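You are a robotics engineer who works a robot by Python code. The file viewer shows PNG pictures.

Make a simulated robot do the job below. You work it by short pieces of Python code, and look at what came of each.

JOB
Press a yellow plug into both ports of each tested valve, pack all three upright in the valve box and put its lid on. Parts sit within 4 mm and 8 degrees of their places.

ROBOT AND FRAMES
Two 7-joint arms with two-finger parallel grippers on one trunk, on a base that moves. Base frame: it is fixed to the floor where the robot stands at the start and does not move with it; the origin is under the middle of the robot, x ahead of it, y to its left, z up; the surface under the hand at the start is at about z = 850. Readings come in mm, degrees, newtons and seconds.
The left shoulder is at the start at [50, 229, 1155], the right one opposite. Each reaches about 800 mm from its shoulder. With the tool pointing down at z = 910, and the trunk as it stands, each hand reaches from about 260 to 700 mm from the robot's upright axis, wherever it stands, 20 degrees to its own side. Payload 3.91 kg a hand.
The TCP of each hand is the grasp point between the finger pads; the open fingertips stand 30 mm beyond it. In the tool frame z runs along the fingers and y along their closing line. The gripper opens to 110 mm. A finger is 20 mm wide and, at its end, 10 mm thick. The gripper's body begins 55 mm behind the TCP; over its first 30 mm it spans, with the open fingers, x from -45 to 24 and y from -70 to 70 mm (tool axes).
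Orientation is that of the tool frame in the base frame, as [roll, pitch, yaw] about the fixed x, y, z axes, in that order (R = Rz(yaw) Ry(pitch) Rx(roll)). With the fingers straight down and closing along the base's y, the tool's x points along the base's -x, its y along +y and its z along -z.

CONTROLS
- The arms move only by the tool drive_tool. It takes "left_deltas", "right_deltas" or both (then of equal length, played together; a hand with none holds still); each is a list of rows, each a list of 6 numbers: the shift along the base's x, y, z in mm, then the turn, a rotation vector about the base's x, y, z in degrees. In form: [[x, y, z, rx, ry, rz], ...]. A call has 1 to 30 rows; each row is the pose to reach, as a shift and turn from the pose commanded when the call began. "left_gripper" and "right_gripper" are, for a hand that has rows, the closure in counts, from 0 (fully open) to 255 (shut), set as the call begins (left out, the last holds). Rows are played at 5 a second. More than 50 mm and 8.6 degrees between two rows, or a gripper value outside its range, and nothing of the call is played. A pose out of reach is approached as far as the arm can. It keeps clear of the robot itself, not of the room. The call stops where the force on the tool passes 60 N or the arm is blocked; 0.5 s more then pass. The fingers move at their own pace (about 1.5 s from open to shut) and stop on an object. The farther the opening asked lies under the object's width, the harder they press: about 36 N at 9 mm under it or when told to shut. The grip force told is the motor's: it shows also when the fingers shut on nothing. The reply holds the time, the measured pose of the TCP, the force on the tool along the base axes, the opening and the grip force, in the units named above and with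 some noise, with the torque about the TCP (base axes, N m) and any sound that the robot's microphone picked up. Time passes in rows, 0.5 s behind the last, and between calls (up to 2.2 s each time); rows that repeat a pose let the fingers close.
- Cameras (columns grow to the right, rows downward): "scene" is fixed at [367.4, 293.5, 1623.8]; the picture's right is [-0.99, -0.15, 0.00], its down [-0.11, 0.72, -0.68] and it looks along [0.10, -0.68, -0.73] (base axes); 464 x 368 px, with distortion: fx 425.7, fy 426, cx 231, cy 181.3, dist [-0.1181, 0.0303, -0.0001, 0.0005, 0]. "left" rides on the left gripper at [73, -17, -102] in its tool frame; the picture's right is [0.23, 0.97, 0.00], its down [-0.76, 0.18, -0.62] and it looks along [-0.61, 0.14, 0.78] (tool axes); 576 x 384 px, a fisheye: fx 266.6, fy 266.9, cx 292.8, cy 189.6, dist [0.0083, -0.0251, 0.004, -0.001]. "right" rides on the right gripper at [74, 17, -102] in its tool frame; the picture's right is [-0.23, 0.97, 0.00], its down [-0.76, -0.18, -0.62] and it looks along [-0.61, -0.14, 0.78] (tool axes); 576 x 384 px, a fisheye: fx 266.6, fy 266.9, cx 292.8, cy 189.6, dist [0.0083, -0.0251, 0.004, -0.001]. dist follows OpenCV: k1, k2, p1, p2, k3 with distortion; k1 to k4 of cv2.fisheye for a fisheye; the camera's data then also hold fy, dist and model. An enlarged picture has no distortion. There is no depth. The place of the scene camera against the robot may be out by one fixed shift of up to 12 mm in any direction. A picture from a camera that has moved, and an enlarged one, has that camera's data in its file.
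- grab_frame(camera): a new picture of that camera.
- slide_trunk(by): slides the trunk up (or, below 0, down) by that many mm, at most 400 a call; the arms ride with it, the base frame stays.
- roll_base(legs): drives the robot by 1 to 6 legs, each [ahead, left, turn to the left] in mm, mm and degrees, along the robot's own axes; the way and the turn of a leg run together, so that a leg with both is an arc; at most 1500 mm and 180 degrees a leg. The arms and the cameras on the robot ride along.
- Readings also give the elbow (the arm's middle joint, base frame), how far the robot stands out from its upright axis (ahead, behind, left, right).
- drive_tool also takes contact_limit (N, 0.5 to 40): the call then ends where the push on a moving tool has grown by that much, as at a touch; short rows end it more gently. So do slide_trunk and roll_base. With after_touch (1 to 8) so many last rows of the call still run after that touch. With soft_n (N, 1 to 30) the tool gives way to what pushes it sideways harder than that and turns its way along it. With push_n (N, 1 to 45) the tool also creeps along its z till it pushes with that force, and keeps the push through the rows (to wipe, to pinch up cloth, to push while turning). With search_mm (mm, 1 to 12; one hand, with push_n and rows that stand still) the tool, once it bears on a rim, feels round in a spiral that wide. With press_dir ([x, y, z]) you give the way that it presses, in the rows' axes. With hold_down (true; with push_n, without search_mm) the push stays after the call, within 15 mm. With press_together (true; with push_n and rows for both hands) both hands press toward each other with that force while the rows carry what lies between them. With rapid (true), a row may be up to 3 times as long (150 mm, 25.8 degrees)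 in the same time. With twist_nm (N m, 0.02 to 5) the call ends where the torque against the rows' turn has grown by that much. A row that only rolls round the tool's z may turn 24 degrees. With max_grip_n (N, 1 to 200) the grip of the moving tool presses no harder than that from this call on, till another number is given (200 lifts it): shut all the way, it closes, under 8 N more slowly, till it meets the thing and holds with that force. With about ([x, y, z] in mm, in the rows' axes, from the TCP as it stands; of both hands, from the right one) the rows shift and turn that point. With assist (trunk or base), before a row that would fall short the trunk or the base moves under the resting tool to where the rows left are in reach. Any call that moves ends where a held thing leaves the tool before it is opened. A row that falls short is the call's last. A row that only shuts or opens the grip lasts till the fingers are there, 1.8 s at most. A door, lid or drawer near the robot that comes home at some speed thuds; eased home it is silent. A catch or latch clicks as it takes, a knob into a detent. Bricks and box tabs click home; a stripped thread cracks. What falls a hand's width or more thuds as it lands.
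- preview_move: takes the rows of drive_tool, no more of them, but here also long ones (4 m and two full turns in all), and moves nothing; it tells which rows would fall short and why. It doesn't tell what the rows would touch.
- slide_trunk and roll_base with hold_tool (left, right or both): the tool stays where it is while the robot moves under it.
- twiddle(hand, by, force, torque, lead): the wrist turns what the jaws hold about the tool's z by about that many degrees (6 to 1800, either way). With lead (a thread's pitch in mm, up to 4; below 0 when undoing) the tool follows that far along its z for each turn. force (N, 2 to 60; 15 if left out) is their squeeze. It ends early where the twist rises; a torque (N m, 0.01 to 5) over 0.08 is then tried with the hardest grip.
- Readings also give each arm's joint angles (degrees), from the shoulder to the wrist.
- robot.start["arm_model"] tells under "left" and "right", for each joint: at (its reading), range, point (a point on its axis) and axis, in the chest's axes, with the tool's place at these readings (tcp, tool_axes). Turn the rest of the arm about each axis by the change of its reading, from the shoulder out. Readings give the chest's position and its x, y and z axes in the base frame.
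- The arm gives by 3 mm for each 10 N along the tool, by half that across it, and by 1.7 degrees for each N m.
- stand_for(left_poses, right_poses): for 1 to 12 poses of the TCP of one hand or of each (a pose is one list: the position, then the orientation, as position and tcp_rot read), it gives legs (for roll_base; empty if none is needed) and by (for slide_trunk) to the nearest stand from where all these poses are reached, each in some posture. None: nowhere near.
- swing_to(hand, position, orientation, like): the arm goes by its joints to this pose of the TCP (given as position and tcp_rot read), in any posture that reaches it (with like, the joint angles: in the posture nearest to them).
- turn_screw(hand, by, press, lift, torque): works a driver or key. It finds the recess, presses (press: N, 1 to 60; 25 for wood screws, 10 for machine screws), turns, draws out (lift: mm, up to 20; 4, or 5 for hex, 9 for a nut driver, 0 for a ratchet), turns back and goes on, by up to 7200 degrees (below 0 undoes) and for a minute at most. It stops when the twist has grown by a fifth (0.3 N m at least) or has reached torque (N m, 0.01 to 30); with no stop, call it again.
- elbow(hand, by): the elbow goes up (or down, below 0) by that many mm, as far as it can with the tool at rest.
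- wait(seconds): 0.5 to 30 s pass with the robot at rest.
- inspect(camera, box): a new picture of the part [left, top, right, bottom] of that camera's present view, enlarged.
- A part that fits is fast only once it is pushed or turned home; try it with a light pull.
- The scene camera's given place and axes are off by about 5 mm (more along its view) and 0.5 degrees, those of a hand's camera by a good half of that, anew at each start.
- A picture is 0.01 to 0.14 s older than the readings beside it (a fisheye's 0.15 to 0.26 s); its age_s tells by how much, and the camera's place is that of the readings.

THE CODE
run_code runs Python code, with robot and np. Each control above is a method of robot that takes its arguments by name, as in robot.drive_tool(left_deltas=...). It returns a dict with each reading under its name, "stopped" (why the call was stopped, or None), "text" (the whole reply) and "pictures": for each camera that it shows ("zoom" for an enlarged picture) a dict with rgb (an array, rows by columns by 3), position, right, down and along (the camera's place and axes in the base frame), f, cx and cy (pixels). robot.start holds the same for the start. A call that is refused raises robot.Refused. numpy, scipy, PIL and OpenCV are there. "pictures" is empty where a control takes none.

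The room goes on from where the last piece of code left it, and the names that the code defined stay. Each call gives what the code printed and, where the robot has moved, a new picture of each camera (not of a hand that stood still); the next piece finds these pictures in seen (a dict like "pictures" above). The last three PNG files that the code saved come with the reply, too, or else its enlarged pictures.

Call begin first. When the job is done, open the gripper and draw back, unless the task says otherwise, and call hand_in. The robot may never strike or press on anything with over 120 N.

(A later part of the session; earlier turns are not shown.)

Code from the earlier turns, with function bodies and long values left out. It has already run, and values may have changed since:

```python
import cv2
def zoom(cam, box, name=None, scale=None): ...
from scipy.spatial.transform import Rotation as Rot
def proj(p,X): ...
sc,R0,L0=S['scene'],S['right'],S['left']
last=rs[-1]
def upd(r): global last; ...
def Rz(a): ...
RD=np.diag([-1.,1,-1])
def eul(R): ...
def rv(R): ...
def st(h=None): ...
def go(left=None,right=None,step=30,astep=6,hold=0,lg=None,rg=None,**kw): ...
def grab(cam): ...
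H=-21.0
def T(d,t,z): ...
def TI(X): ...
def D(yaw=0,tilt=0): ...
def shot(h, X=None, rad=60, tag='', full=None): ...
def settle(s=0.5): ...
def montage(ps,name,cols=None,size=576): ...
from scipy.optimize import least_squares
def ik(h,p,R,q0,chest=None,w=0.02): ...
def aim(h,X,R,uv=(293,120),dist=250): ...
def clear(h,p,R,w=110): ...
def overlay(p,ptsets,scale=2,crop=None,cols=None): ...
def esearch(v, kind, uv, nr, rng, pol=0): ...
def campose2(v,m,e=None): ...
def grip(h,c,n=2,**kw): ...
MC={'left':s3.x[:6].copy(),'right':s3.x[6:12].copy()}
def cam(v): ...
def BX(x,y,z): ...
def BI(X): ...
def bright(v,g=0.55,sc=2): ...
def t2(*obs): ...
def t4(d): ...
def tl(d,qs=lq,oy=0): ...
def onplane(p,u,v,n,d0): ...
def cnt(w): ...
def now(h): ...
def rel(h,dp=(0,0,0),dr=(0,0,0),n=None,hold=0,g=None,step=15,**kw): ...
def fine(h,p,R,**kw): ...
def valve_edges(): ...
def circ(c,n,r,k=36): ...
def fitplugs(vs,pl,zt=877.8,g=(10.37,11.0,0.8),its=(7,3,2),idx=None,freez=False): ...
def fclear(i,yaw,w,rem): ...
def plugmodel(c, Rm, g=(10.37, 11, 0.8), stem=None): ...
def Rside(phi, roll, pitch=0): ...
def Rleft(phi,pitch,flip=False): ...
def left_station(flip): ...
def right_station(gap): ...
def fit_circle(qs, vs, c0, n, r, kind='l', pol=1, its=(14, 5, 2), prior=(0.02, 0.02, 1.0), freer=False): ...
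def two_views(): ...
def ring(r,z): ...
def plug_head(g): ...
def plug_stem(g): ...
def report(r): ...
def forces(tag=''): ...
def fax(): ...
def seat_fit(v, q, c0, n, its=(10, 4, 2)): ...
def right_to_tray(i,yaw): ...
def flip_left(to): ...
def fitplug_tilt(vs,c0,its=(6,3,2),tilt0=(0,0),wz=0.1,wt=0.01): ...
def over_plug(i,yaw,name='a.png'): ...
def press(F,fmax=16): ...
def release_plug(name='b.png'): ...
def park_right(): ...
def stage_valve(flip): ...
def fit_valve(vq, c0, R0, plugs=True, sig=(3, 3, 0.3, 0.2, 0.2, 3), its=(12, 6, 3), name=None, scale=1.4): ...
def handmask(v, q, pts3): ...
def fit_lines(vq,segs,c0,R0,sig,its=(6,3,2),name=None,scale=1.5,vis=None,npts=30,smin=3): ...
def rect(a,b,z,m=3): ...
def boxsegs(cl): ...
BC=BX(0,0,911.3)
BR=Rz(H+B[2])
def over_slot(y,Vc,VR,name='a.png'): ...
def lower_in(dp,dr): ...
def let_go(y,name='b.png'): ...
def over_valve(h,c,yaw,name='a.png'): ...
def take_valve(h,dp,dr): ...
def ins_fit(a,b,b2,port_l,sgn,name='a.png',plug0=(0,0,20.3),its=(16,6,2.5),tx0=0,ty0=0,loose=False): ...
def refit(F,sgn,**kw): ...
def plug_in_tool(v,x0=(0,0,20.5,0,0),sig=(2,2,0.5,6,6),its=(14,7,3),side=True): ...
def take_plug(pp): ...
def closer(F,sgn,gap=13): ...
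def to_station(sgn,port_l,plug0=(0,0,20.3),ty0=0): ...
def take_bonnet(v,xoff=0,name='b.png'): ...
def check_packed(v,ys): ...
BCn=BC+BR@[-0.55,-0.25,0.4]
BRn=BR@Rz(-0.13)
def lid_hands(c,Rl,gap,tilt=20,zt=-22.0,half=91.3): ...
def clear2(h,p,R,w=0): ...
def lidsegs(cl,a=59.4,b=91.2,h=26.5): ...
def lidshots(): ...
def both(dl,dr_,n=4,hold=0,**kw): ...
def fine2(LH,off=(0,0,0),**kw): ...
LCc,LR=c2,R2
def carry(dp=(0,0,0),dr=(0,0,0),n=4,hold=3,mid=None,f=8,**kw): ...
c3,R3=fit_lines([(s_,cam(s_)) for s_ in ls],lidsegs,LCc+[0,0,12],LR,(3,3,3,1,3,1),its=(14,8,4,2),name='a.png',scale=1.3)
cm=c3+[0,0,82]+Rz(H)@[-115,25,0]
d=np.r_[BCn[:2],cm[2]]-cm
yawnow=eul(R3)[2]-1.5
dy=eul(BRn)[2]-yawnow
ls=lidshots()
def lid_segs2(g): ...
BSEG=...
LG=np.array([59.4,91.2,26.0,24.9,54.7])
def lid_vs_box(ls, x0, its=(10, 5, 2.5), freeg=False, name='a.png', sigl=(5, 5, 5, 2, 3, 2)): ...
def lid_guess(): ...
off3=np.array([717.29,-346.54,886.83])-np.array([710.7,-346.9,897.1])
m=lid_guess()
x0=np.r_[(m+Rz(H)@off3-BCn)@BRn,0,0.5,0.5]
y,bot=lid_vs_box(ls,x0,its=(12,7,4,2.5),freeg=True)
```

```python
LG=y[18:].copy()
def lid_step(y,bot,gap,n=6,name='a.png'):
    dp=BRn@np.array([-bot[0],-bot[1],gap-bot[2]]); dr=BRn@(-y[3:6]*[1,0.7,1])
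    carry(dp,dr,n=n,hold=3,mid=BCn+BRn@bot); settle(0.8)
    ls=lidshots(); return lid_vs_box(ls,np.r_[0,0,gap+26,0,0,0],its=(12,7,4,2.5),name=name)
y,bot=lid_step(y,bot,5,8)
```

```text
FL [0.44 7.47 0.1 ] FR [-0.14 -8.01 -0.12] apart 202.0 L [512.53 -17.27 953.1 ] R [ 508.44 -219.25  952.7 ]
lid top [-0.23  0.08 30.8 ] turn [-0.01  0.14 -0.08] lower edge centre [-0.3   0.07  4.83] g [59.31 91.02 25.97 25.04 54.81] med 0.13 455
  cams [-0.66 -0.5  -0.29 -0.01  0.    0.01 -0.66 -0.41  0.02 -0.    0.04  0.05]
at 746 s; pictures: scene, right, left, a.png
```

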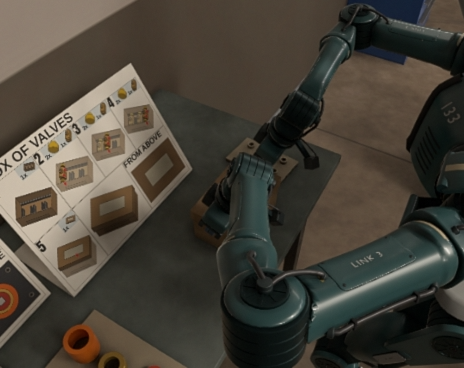

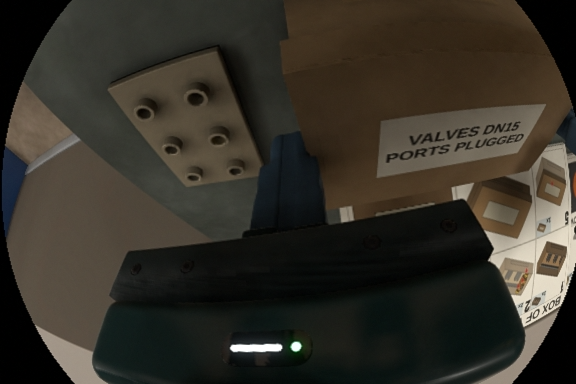

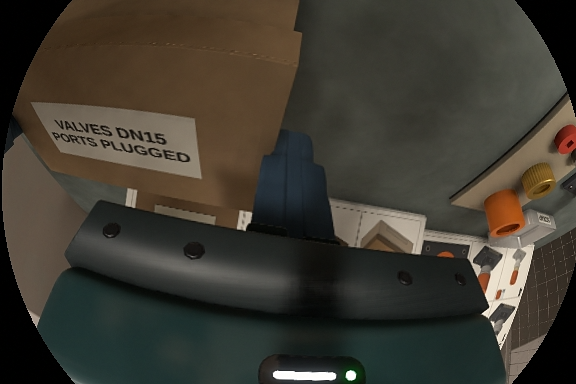

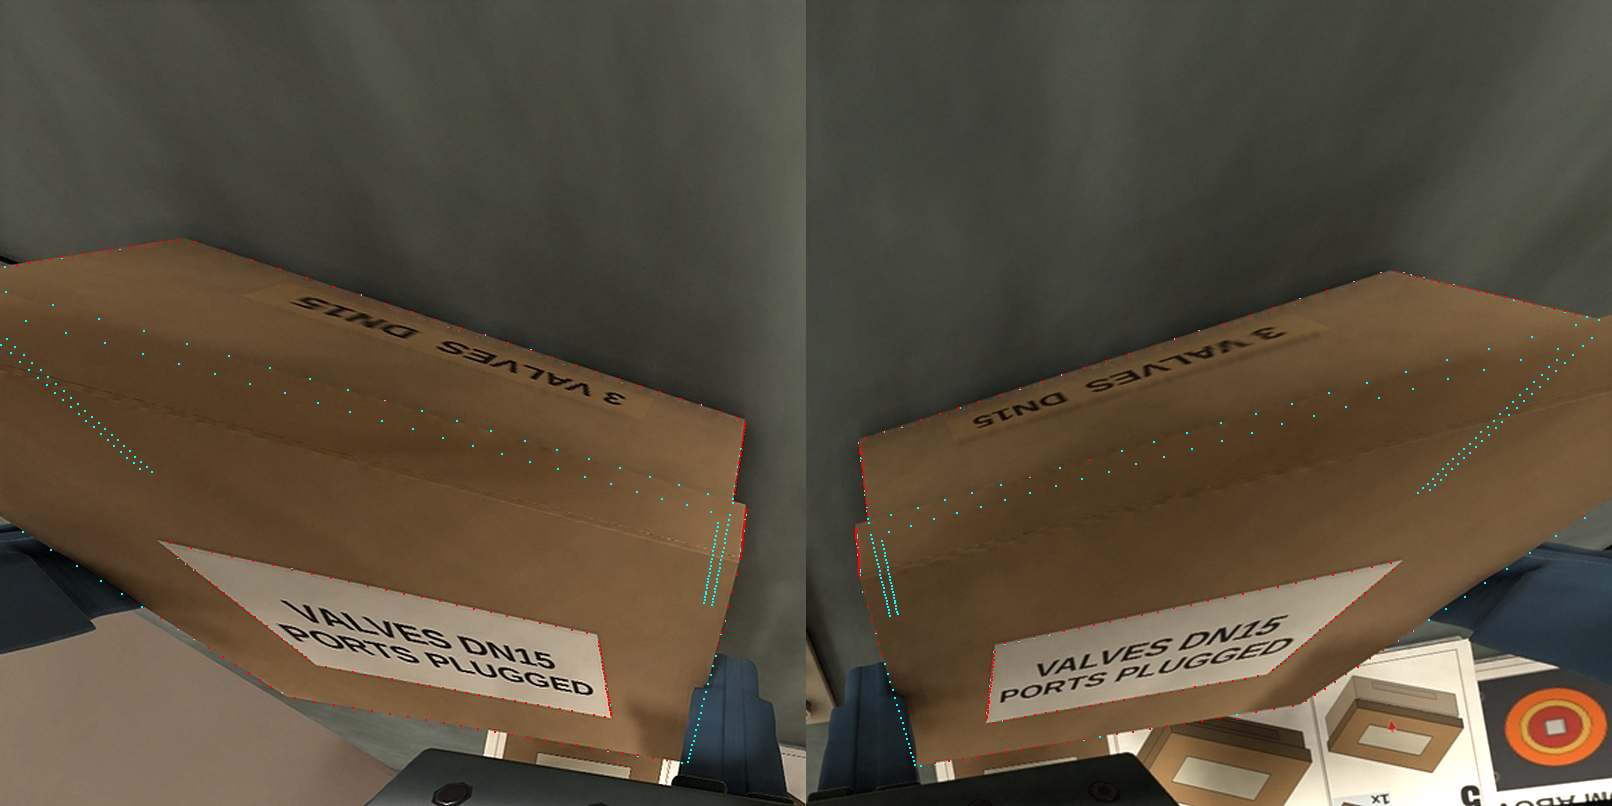

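```python
def fz2(): return last['left_mean force'][2],last['right_mean force'][2]
carry(BRn@[0.3,0,-3],n=2,hold=3,mid=BCn+BRn@bot)
for i in range(4):
    carry([0,0,-2],n=1,hold=3)
    if max(fz2())>1.5: break
settle(0.6); ls=lidshots(); y,bot=lid_vs_box(ls,np.r_[0,0,26+1.8-2*(i+1),0,0,0],its=(12,7,4,2.5))
```

```text
FL [ 0.35  7.56 -0.56] FR [-0.79 -7.65 -0.3 ] apart 199.9 L [511.73 -19.08 950.2 ] R [ 510.27 -218.98  949.7 ]
   FL [0.35 7.4  0.  ] FR [-0.24 -7.55 -0.33] apart 201.2 L [511.84 -17.43 948.1 ] R [ 507.65 -218.59  948.1 ]
   FL [-0.16  8.24 -0.43] FR [-0.24 -7.79 -0.36] apart 201.3 L [511.35 -18.37 945.8 ] R [ 508.36 -219.6   945.7 ]
   FL [ 0.31  7.57 -0.68] FR [ 0.   -7.82 -0.21] apart 200.6 L [512.55 -18.98 943.3 ] R [ 507.79 -219.5   944.8 ]
   FL [ 0.34  8.44 -0.27] FR [-0.31 -8.26 -0.22] apart 200.5 L [511.38 -18.46 941.7 ] R [ 509.19 -218.97  942.5 ]
lid top [ 0.1  -0.27 19.98] turn [-0.2   0.16  0.05] lower edge centre [ 0.03 -0.36 -5.98] g [59.31 91.02 25.97 25.04 54.81] med 0.13 438
  cams [-0.35  0.11  0.45 -0.02  0.01 -0.02 -0.28  0.38  0.13  0.01  0.01  0.06]
at 752 s; pictures: scene, right, left, a.png
```

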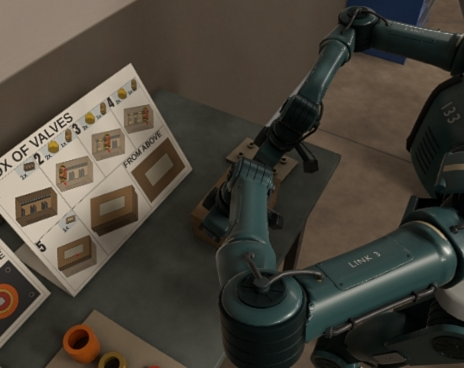

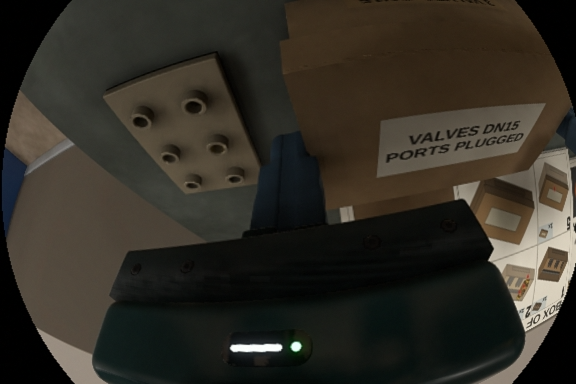

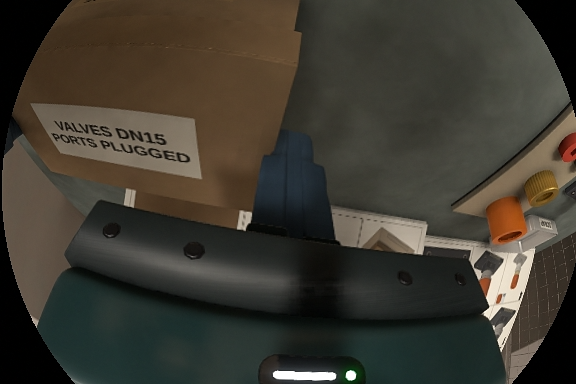

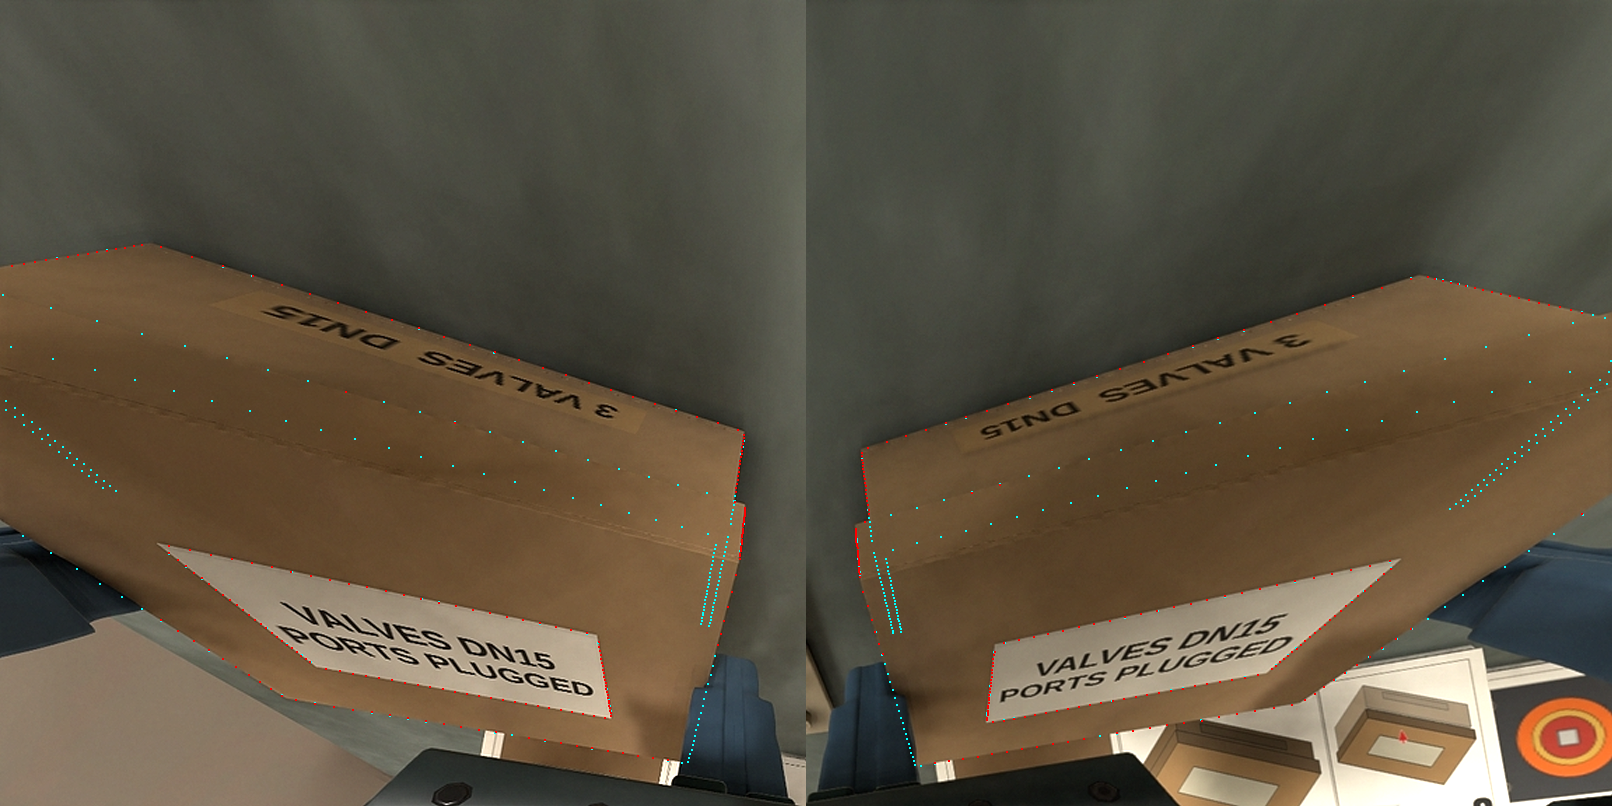

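```python
tot=0
for i in range(14):
    s_=3 if tot<12 else 1.5
    carry([0,0,-s_],n=1,hold=3); tot+=s_
    if sum(fz2())>4: break
print(tot)
settle(0.6); ls=lidshots(); y,bot=lid_vs_box(ls,np.r_[0,0,max(20-tot,2),0,0,0],its=(12,7,4,2.5))
```

```text
FL [ 0.46  8.   -0.29] FR [-0.15 -7.97 -0.59] apart 200.9 L [511.72 -18.23 939.6 ] R [ 507.61 -219.04  938.7 ]
   FL [ 0.23  8.43 -0.56] FR [-0.27 -7.77 -0.52] apart 200.1 L [511.12 -18.89 935.9 ] R [ 507.7 -219.   936.8]
   FL [ 0.03  7.98 -0.14] FR [-0.09 -7.72 -0.08] apart 201.3 L [511.43 -18.02 933.  ] R [ 508.35 -219.29  931.5 ]
   FL [ 0.36  8.08 -0.07] FR [-0.19 -7.91  0.02] apart 202.1 L [510.54 -17.93 929.2 ] R [ 507.47 -220.06  929.4 ]
   FL [ 0.37  7.95 -0.46] FR [-0.11 -8.26 -0.09] apart 201.0 L [510.61 -18.12 928.9 ] R [ 507.83 -219.06  929.3 ]
   FL [ 0.28  7.99 -0.39] FR [-0.35 -7.7  -0.16] apart 201.0 L [511.04 -17.85 926.1 ] R [ 508.8  -218.79  927.2 ]
   FL [ 0.09  8.34 -0.13] FR [-0.24 -7.52 -0.02] apart 200.7 L [511.84 -17.43 925.1 ] R [ 508.42 -218.08  925.  ]
   FL [0.15 8.18 0.85] FR [ 0.01 -8.03  0.52] apart 200.5 L [512.39 -18.29 923.6 ] R [ 508.67 -218.74  925.2 ]
   FL [0.52 7.91 1.41] FR [-0.45 -7.91  1.28] apart 201.0 L [511.16 -18.44 924.2 ] R [ 508.92 -219.39  923.6 ]
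   FL [-0.15  7.75  2.82] FR [-0.81 -7.39  2.72] apart 200.1 L [511.87 -19.45 922.6 ] R [ 508.55 -219.53  922.8 ]
21.0
lid top [-0.04 -0.08  0.84] turn [-0.07  0.28  0.07] lower edge centre [ -0.17  -0.11 -25.13] g [59.31 91.02 25.97 25.04 54.81] med 0.15 421
  cams [-0.7   0.42 -0.11  0.01 -0.01 -0.01  0.43  0.23  0.38  0.01  0.01  0.04]
at 763 s; pictures: scene, right, left, a.png
```

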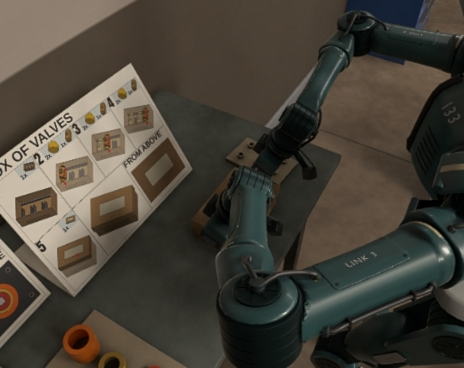

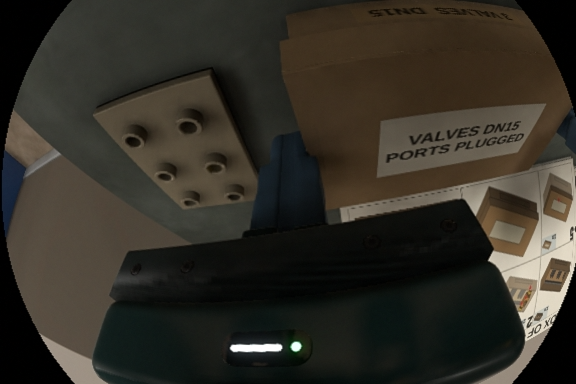

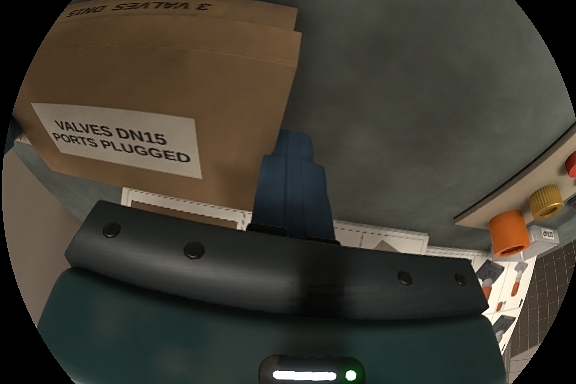

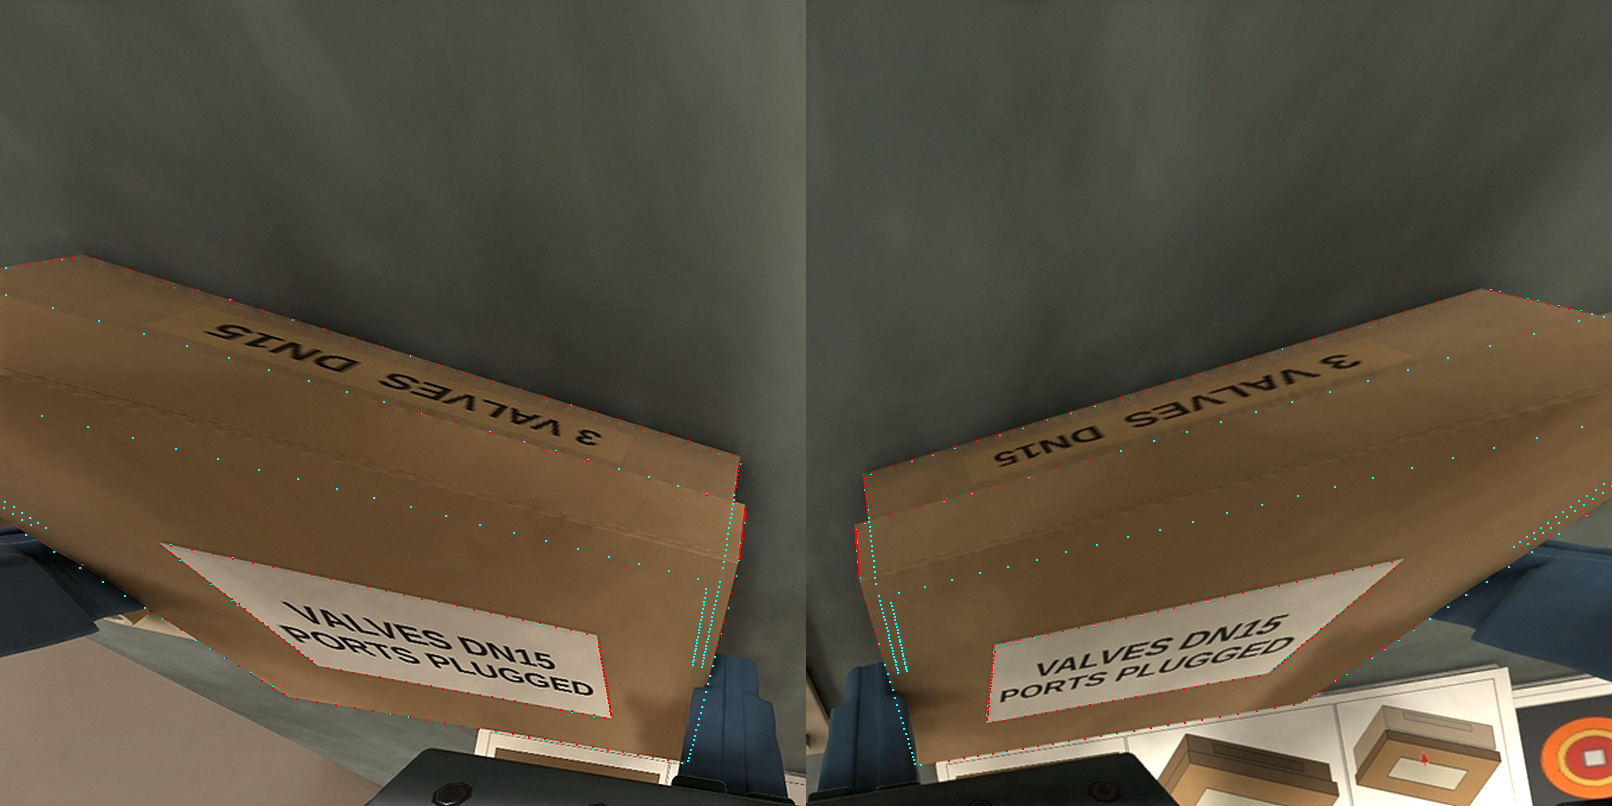

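```python
both(np.r_[BRn@[0,12,1],0,0,0],np.r_[BRn@[0,-12,1],0,0,0],n=6,hold=2); st()
both(np.r_[BRn@[0,10,80],0,0,0],np.r_[BRn@[0,-10,80],0,0,0],n=6)
go(right=(T(500,-380,1060),D(0,10)),rg=0)
Rp=BRn@RD; pl_=BCn+[0,0,32]
go(left=(pl_+[0,0,45],Rp),lg=cnt(100)); settle(); fine('left',pl_+[0,0,6],Rp); settle()
r=rel('left',[0,0,-10],n=10,contact_limit=3); settle(); print('touch at fingertip z',now('left')[0][2]-30); st('left')
r=rel('left',[0,0,0],n=4,hold=8,push_n=15); st('left'); print('pressed: fingertip z',now('left')[0][2]-30)
rel('left',[0,0,70],n=6); settle(); st('left')
```

```text
left [ 475.5 -193.5  922.2] [-179.8   22.2  158. ] F [-0.26, 0.29, 0.27] w 0.0 g 27.1 q [97.7, 59.2, -117.6, 121.3, -119.9, 60.8, -109.2]
right [ 391.6 -394.7  922.7] [-179.9   21.8  157.8] F [-0.4, -0.36, -0.2] w 0.1 g 25.4 q [85.0, 10.5, -101.3, 101.0, -119.2, 80.9, -83.3]
  !! left off by 3.1 mm 0.4 deg
  fine left [ -2.18   1.17 -40.11] [ 0.34 -0.2   0.4 ]
  >> stopped in row 8 (left hand): the force on the tool changed by as much as was asked; the commanded pose now lies on the row's line, as far along as the tool got
touch at fingertip z 913.8909362232042
left [ 438.6 -295.1  944.2] [-180.    -0.1  158.1] F [0.26, -0.57, 0.54] w 100.1 g 0.0 q [98.3, 35.0, -110.7, 103.2, -86.6, 73.1, -114.4]
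left [ 438.2 -294.8  942.2] [180.   -0.1 158.1] F [-0.64, 2.96, 13.89] w 100.1 g 0.0 q [98.0, 34.8, -110.7, 102.9, -87.0, 73.0, -114.3]
pressed: fingertip z 911.9459698265974
left [ 439.7 -295.  1004.4] [179.6  -0.1 158.1] F [0.03, 0.15, 0.07] w 100.1 g 0.0 q [103.8, 35.9, -106.3, 103.7, -80.9, 80.1, -115.4]
at 778 s; pictures: scene, right, left
```

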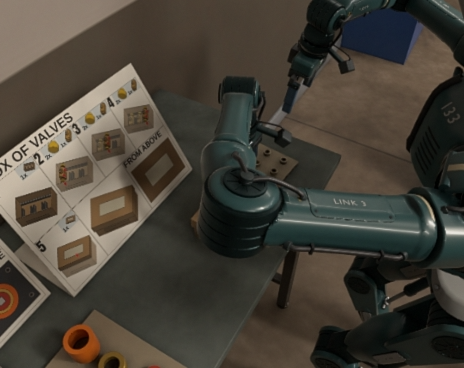

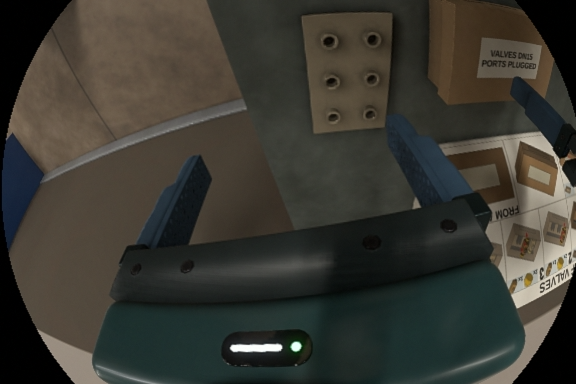

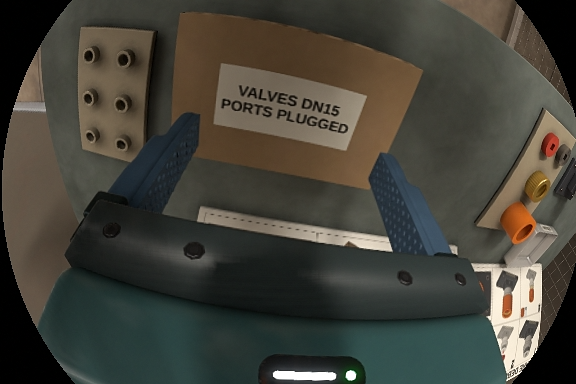

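```python
grip('left',0,2)
fin=[]
for R,uv,ds in [(D(0,28),(293,100),270),(D(60,20),(293,100),280)]:
    p=aim('left',BCn+[0,0,-20],R,uv,ds); c=clear('left',p,R); q_,e,m=ik('left',p,R,last['left_joint angles']); print(TI(p),c,round(e,1),round(m))
    if e<1 and c[0]>960: go(left=(p,R)); settle(0.7); fin.append(shot('left',BCn+[0,0,-20],120,'final'))
lsg=lambda cl: lidsegs(cl,59.3,91.0,26)
cl_,Rl_=fit_lines([(v,cam(v)) for v in fin],lsg,BCn+[0,0,1.5],BRn,(2,2,2,1,1,1),its=(6,3,2),name='a.png',scale=1.4)
bsg=lambda cl:[([-55.45,-85,-61.5],[-55.45,85,-61.5]),([-55.45,87.55,-59],[-55.45,87.55,-36]),([-55.45,-87.55,-59],[-55.45,-87.55,-36])]+([([-53,-87.55,-61.5],[53,-87.55,-61.5])] if cl[1]<-100 else [])
cb_,Rb_=fit_lines([(v,cam(v)) for v in fin],bsg,BCn,BRn,(2,2,0.3,.05,.05,1),its=(5,3,2))
print('lid against box',(cl_-cb_)@Rb_,rv(Rb_.T@Rl_),'box moved',(cb_-BC)@BR)
go(left=(T(400,60,1110),D(0,0)),right=(T(400,-470,1110),D(0,0)),lg=0,rg=0)
r=upd(robot.roll_base(legs=[[-90,0,0]])); report(r); settle(1); st()
z=zoom('scene',[130,70,350,290],'b.png',2)
montage([sc['rgb'],grab('scene')['rgb']],'c.png',2,700)
```

```text
[ 433.08 -121.59 1020.07] (989, 287) 0.0 4
[ 484.01 -181.96 1038.18] (1007, 213) 0.0 22
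  line fit [ 0.61 -1.1   0.42 -0.09 -0.3  -0.22] med 0.42 484
  line fit [-0.18 -0.76  0.08  0.01  0.    0.28] med 0.68 199
lid against box [ 0.79 -0.34  1.84] [-0.1 -0.3 -0.5] box moved [-0.73 -1.01  0.48]
  !! left off by 5.4 mm 0.4 deg
left [ 310.   -58.3 1111.2] [179.8  -0.2 159. ] F [0.11, 0.01, -0.19] w 110.0 g 0.1 q [113.6, 76.3, -91.6, 126.1, -72.6, 104.0, -128.2]
right [ 124.  -551.4 1110.9] [-180.     0.1  159.2] F [0.36, -0.28, -0.18] w 110.2 g 0.0 q [101.9, 59.3, -79.0, 128.1, -71.9, 102.6, -108.8]
at 789 s; pictures: scene, right, left, a.png, b.png, c.png
```

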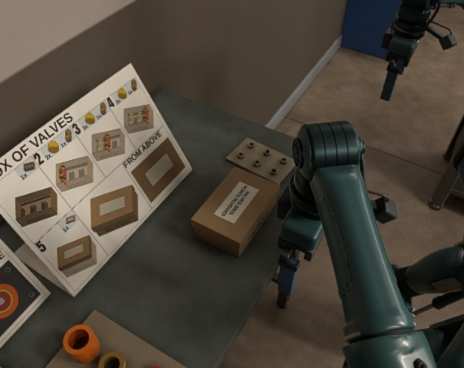

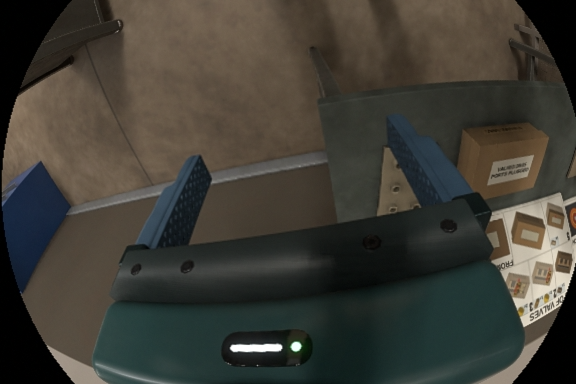

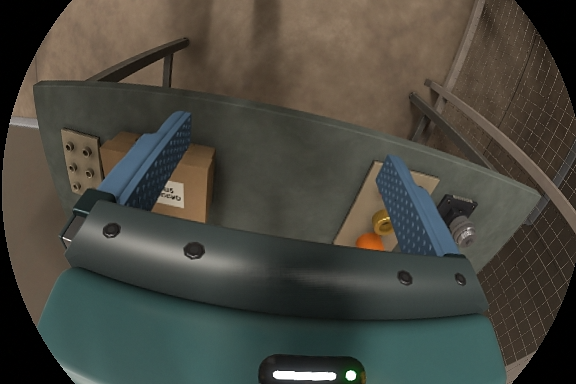

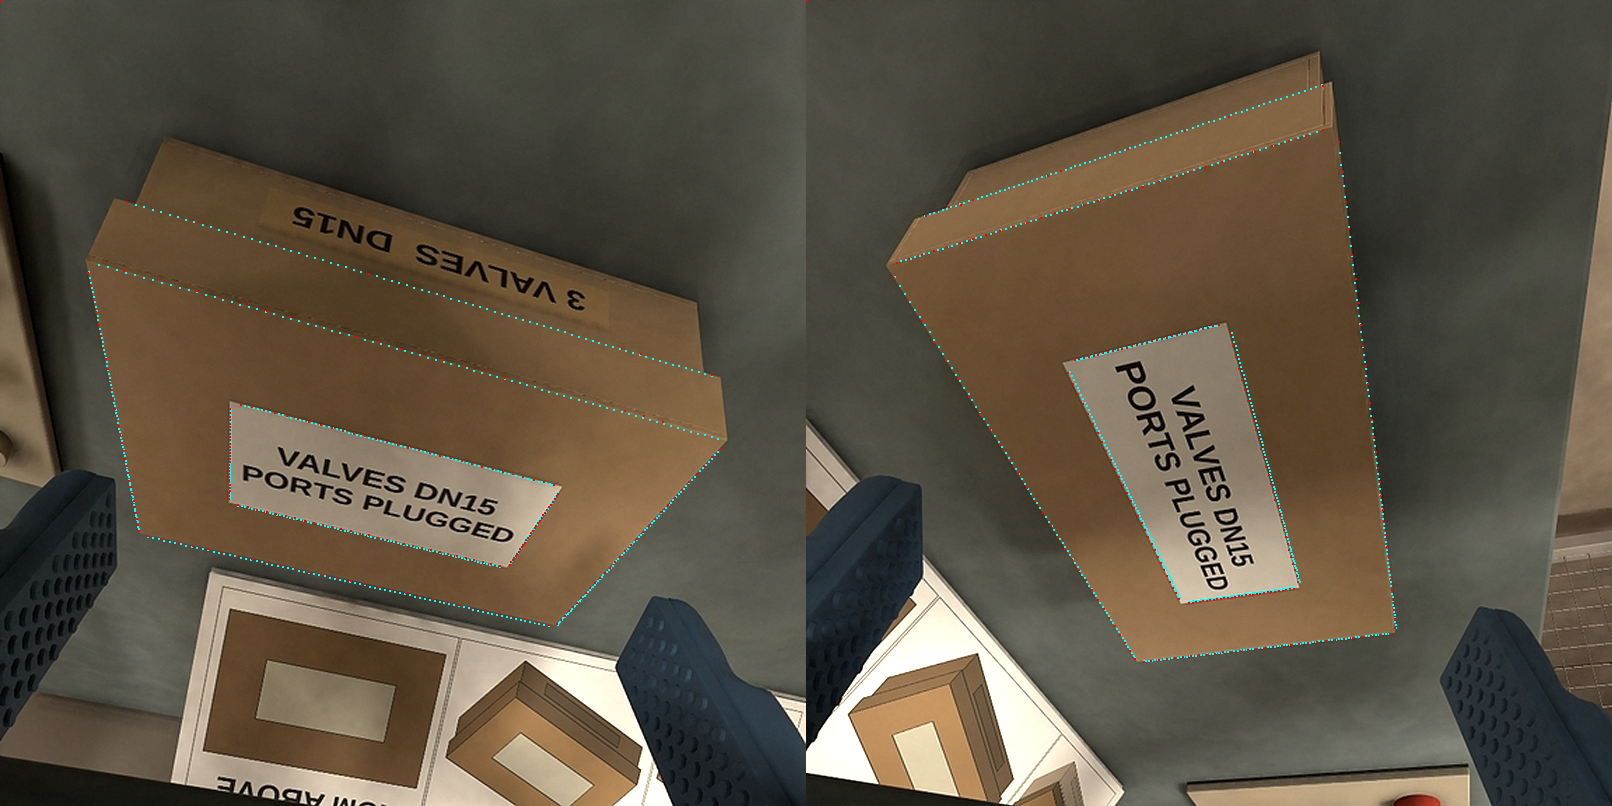

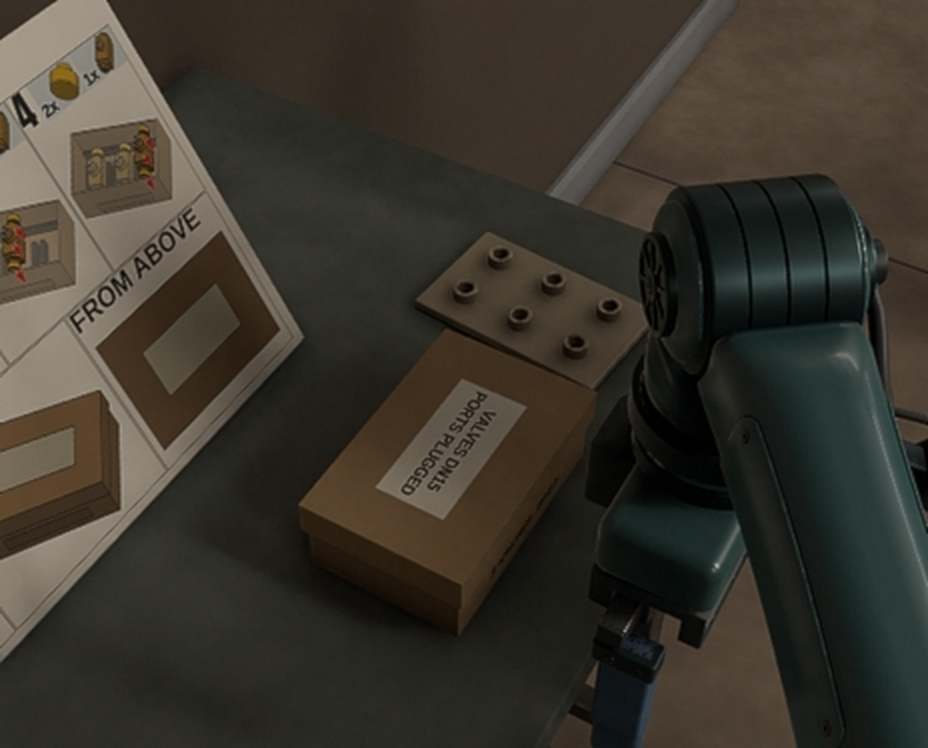

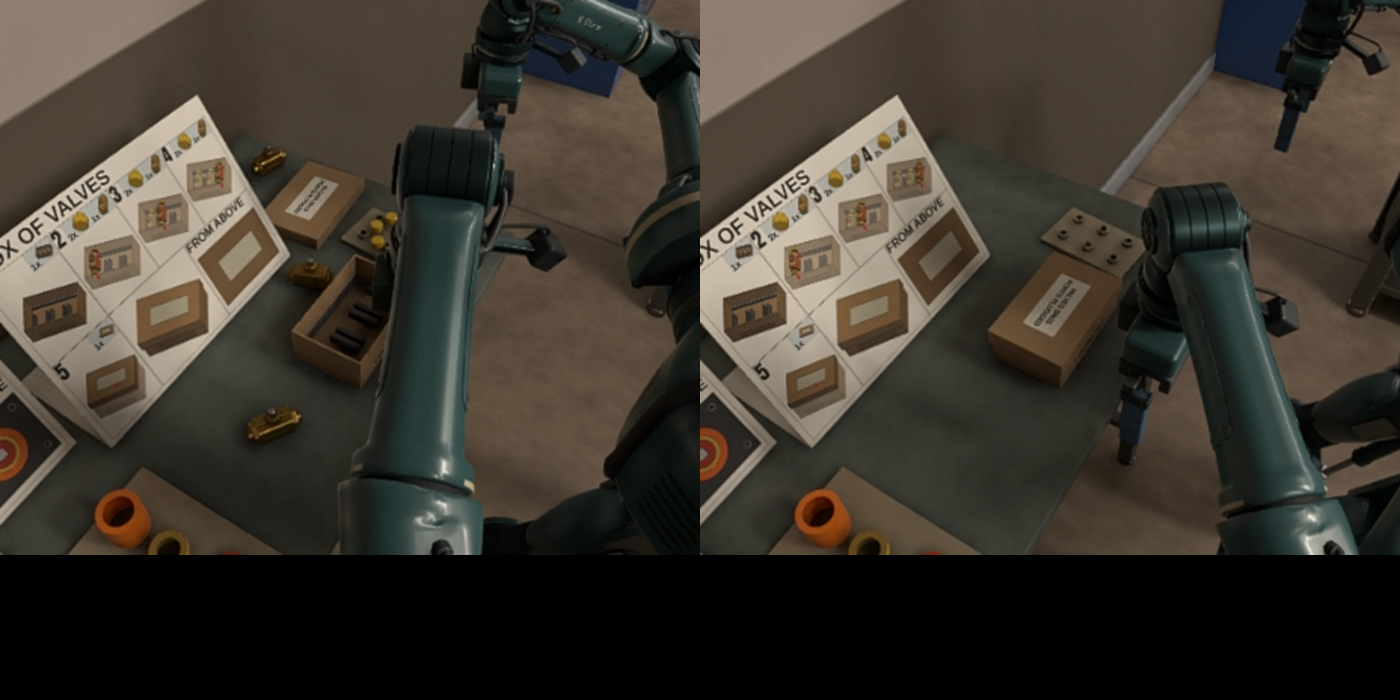

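Request:
hand_in()

```text
Handed in.
```

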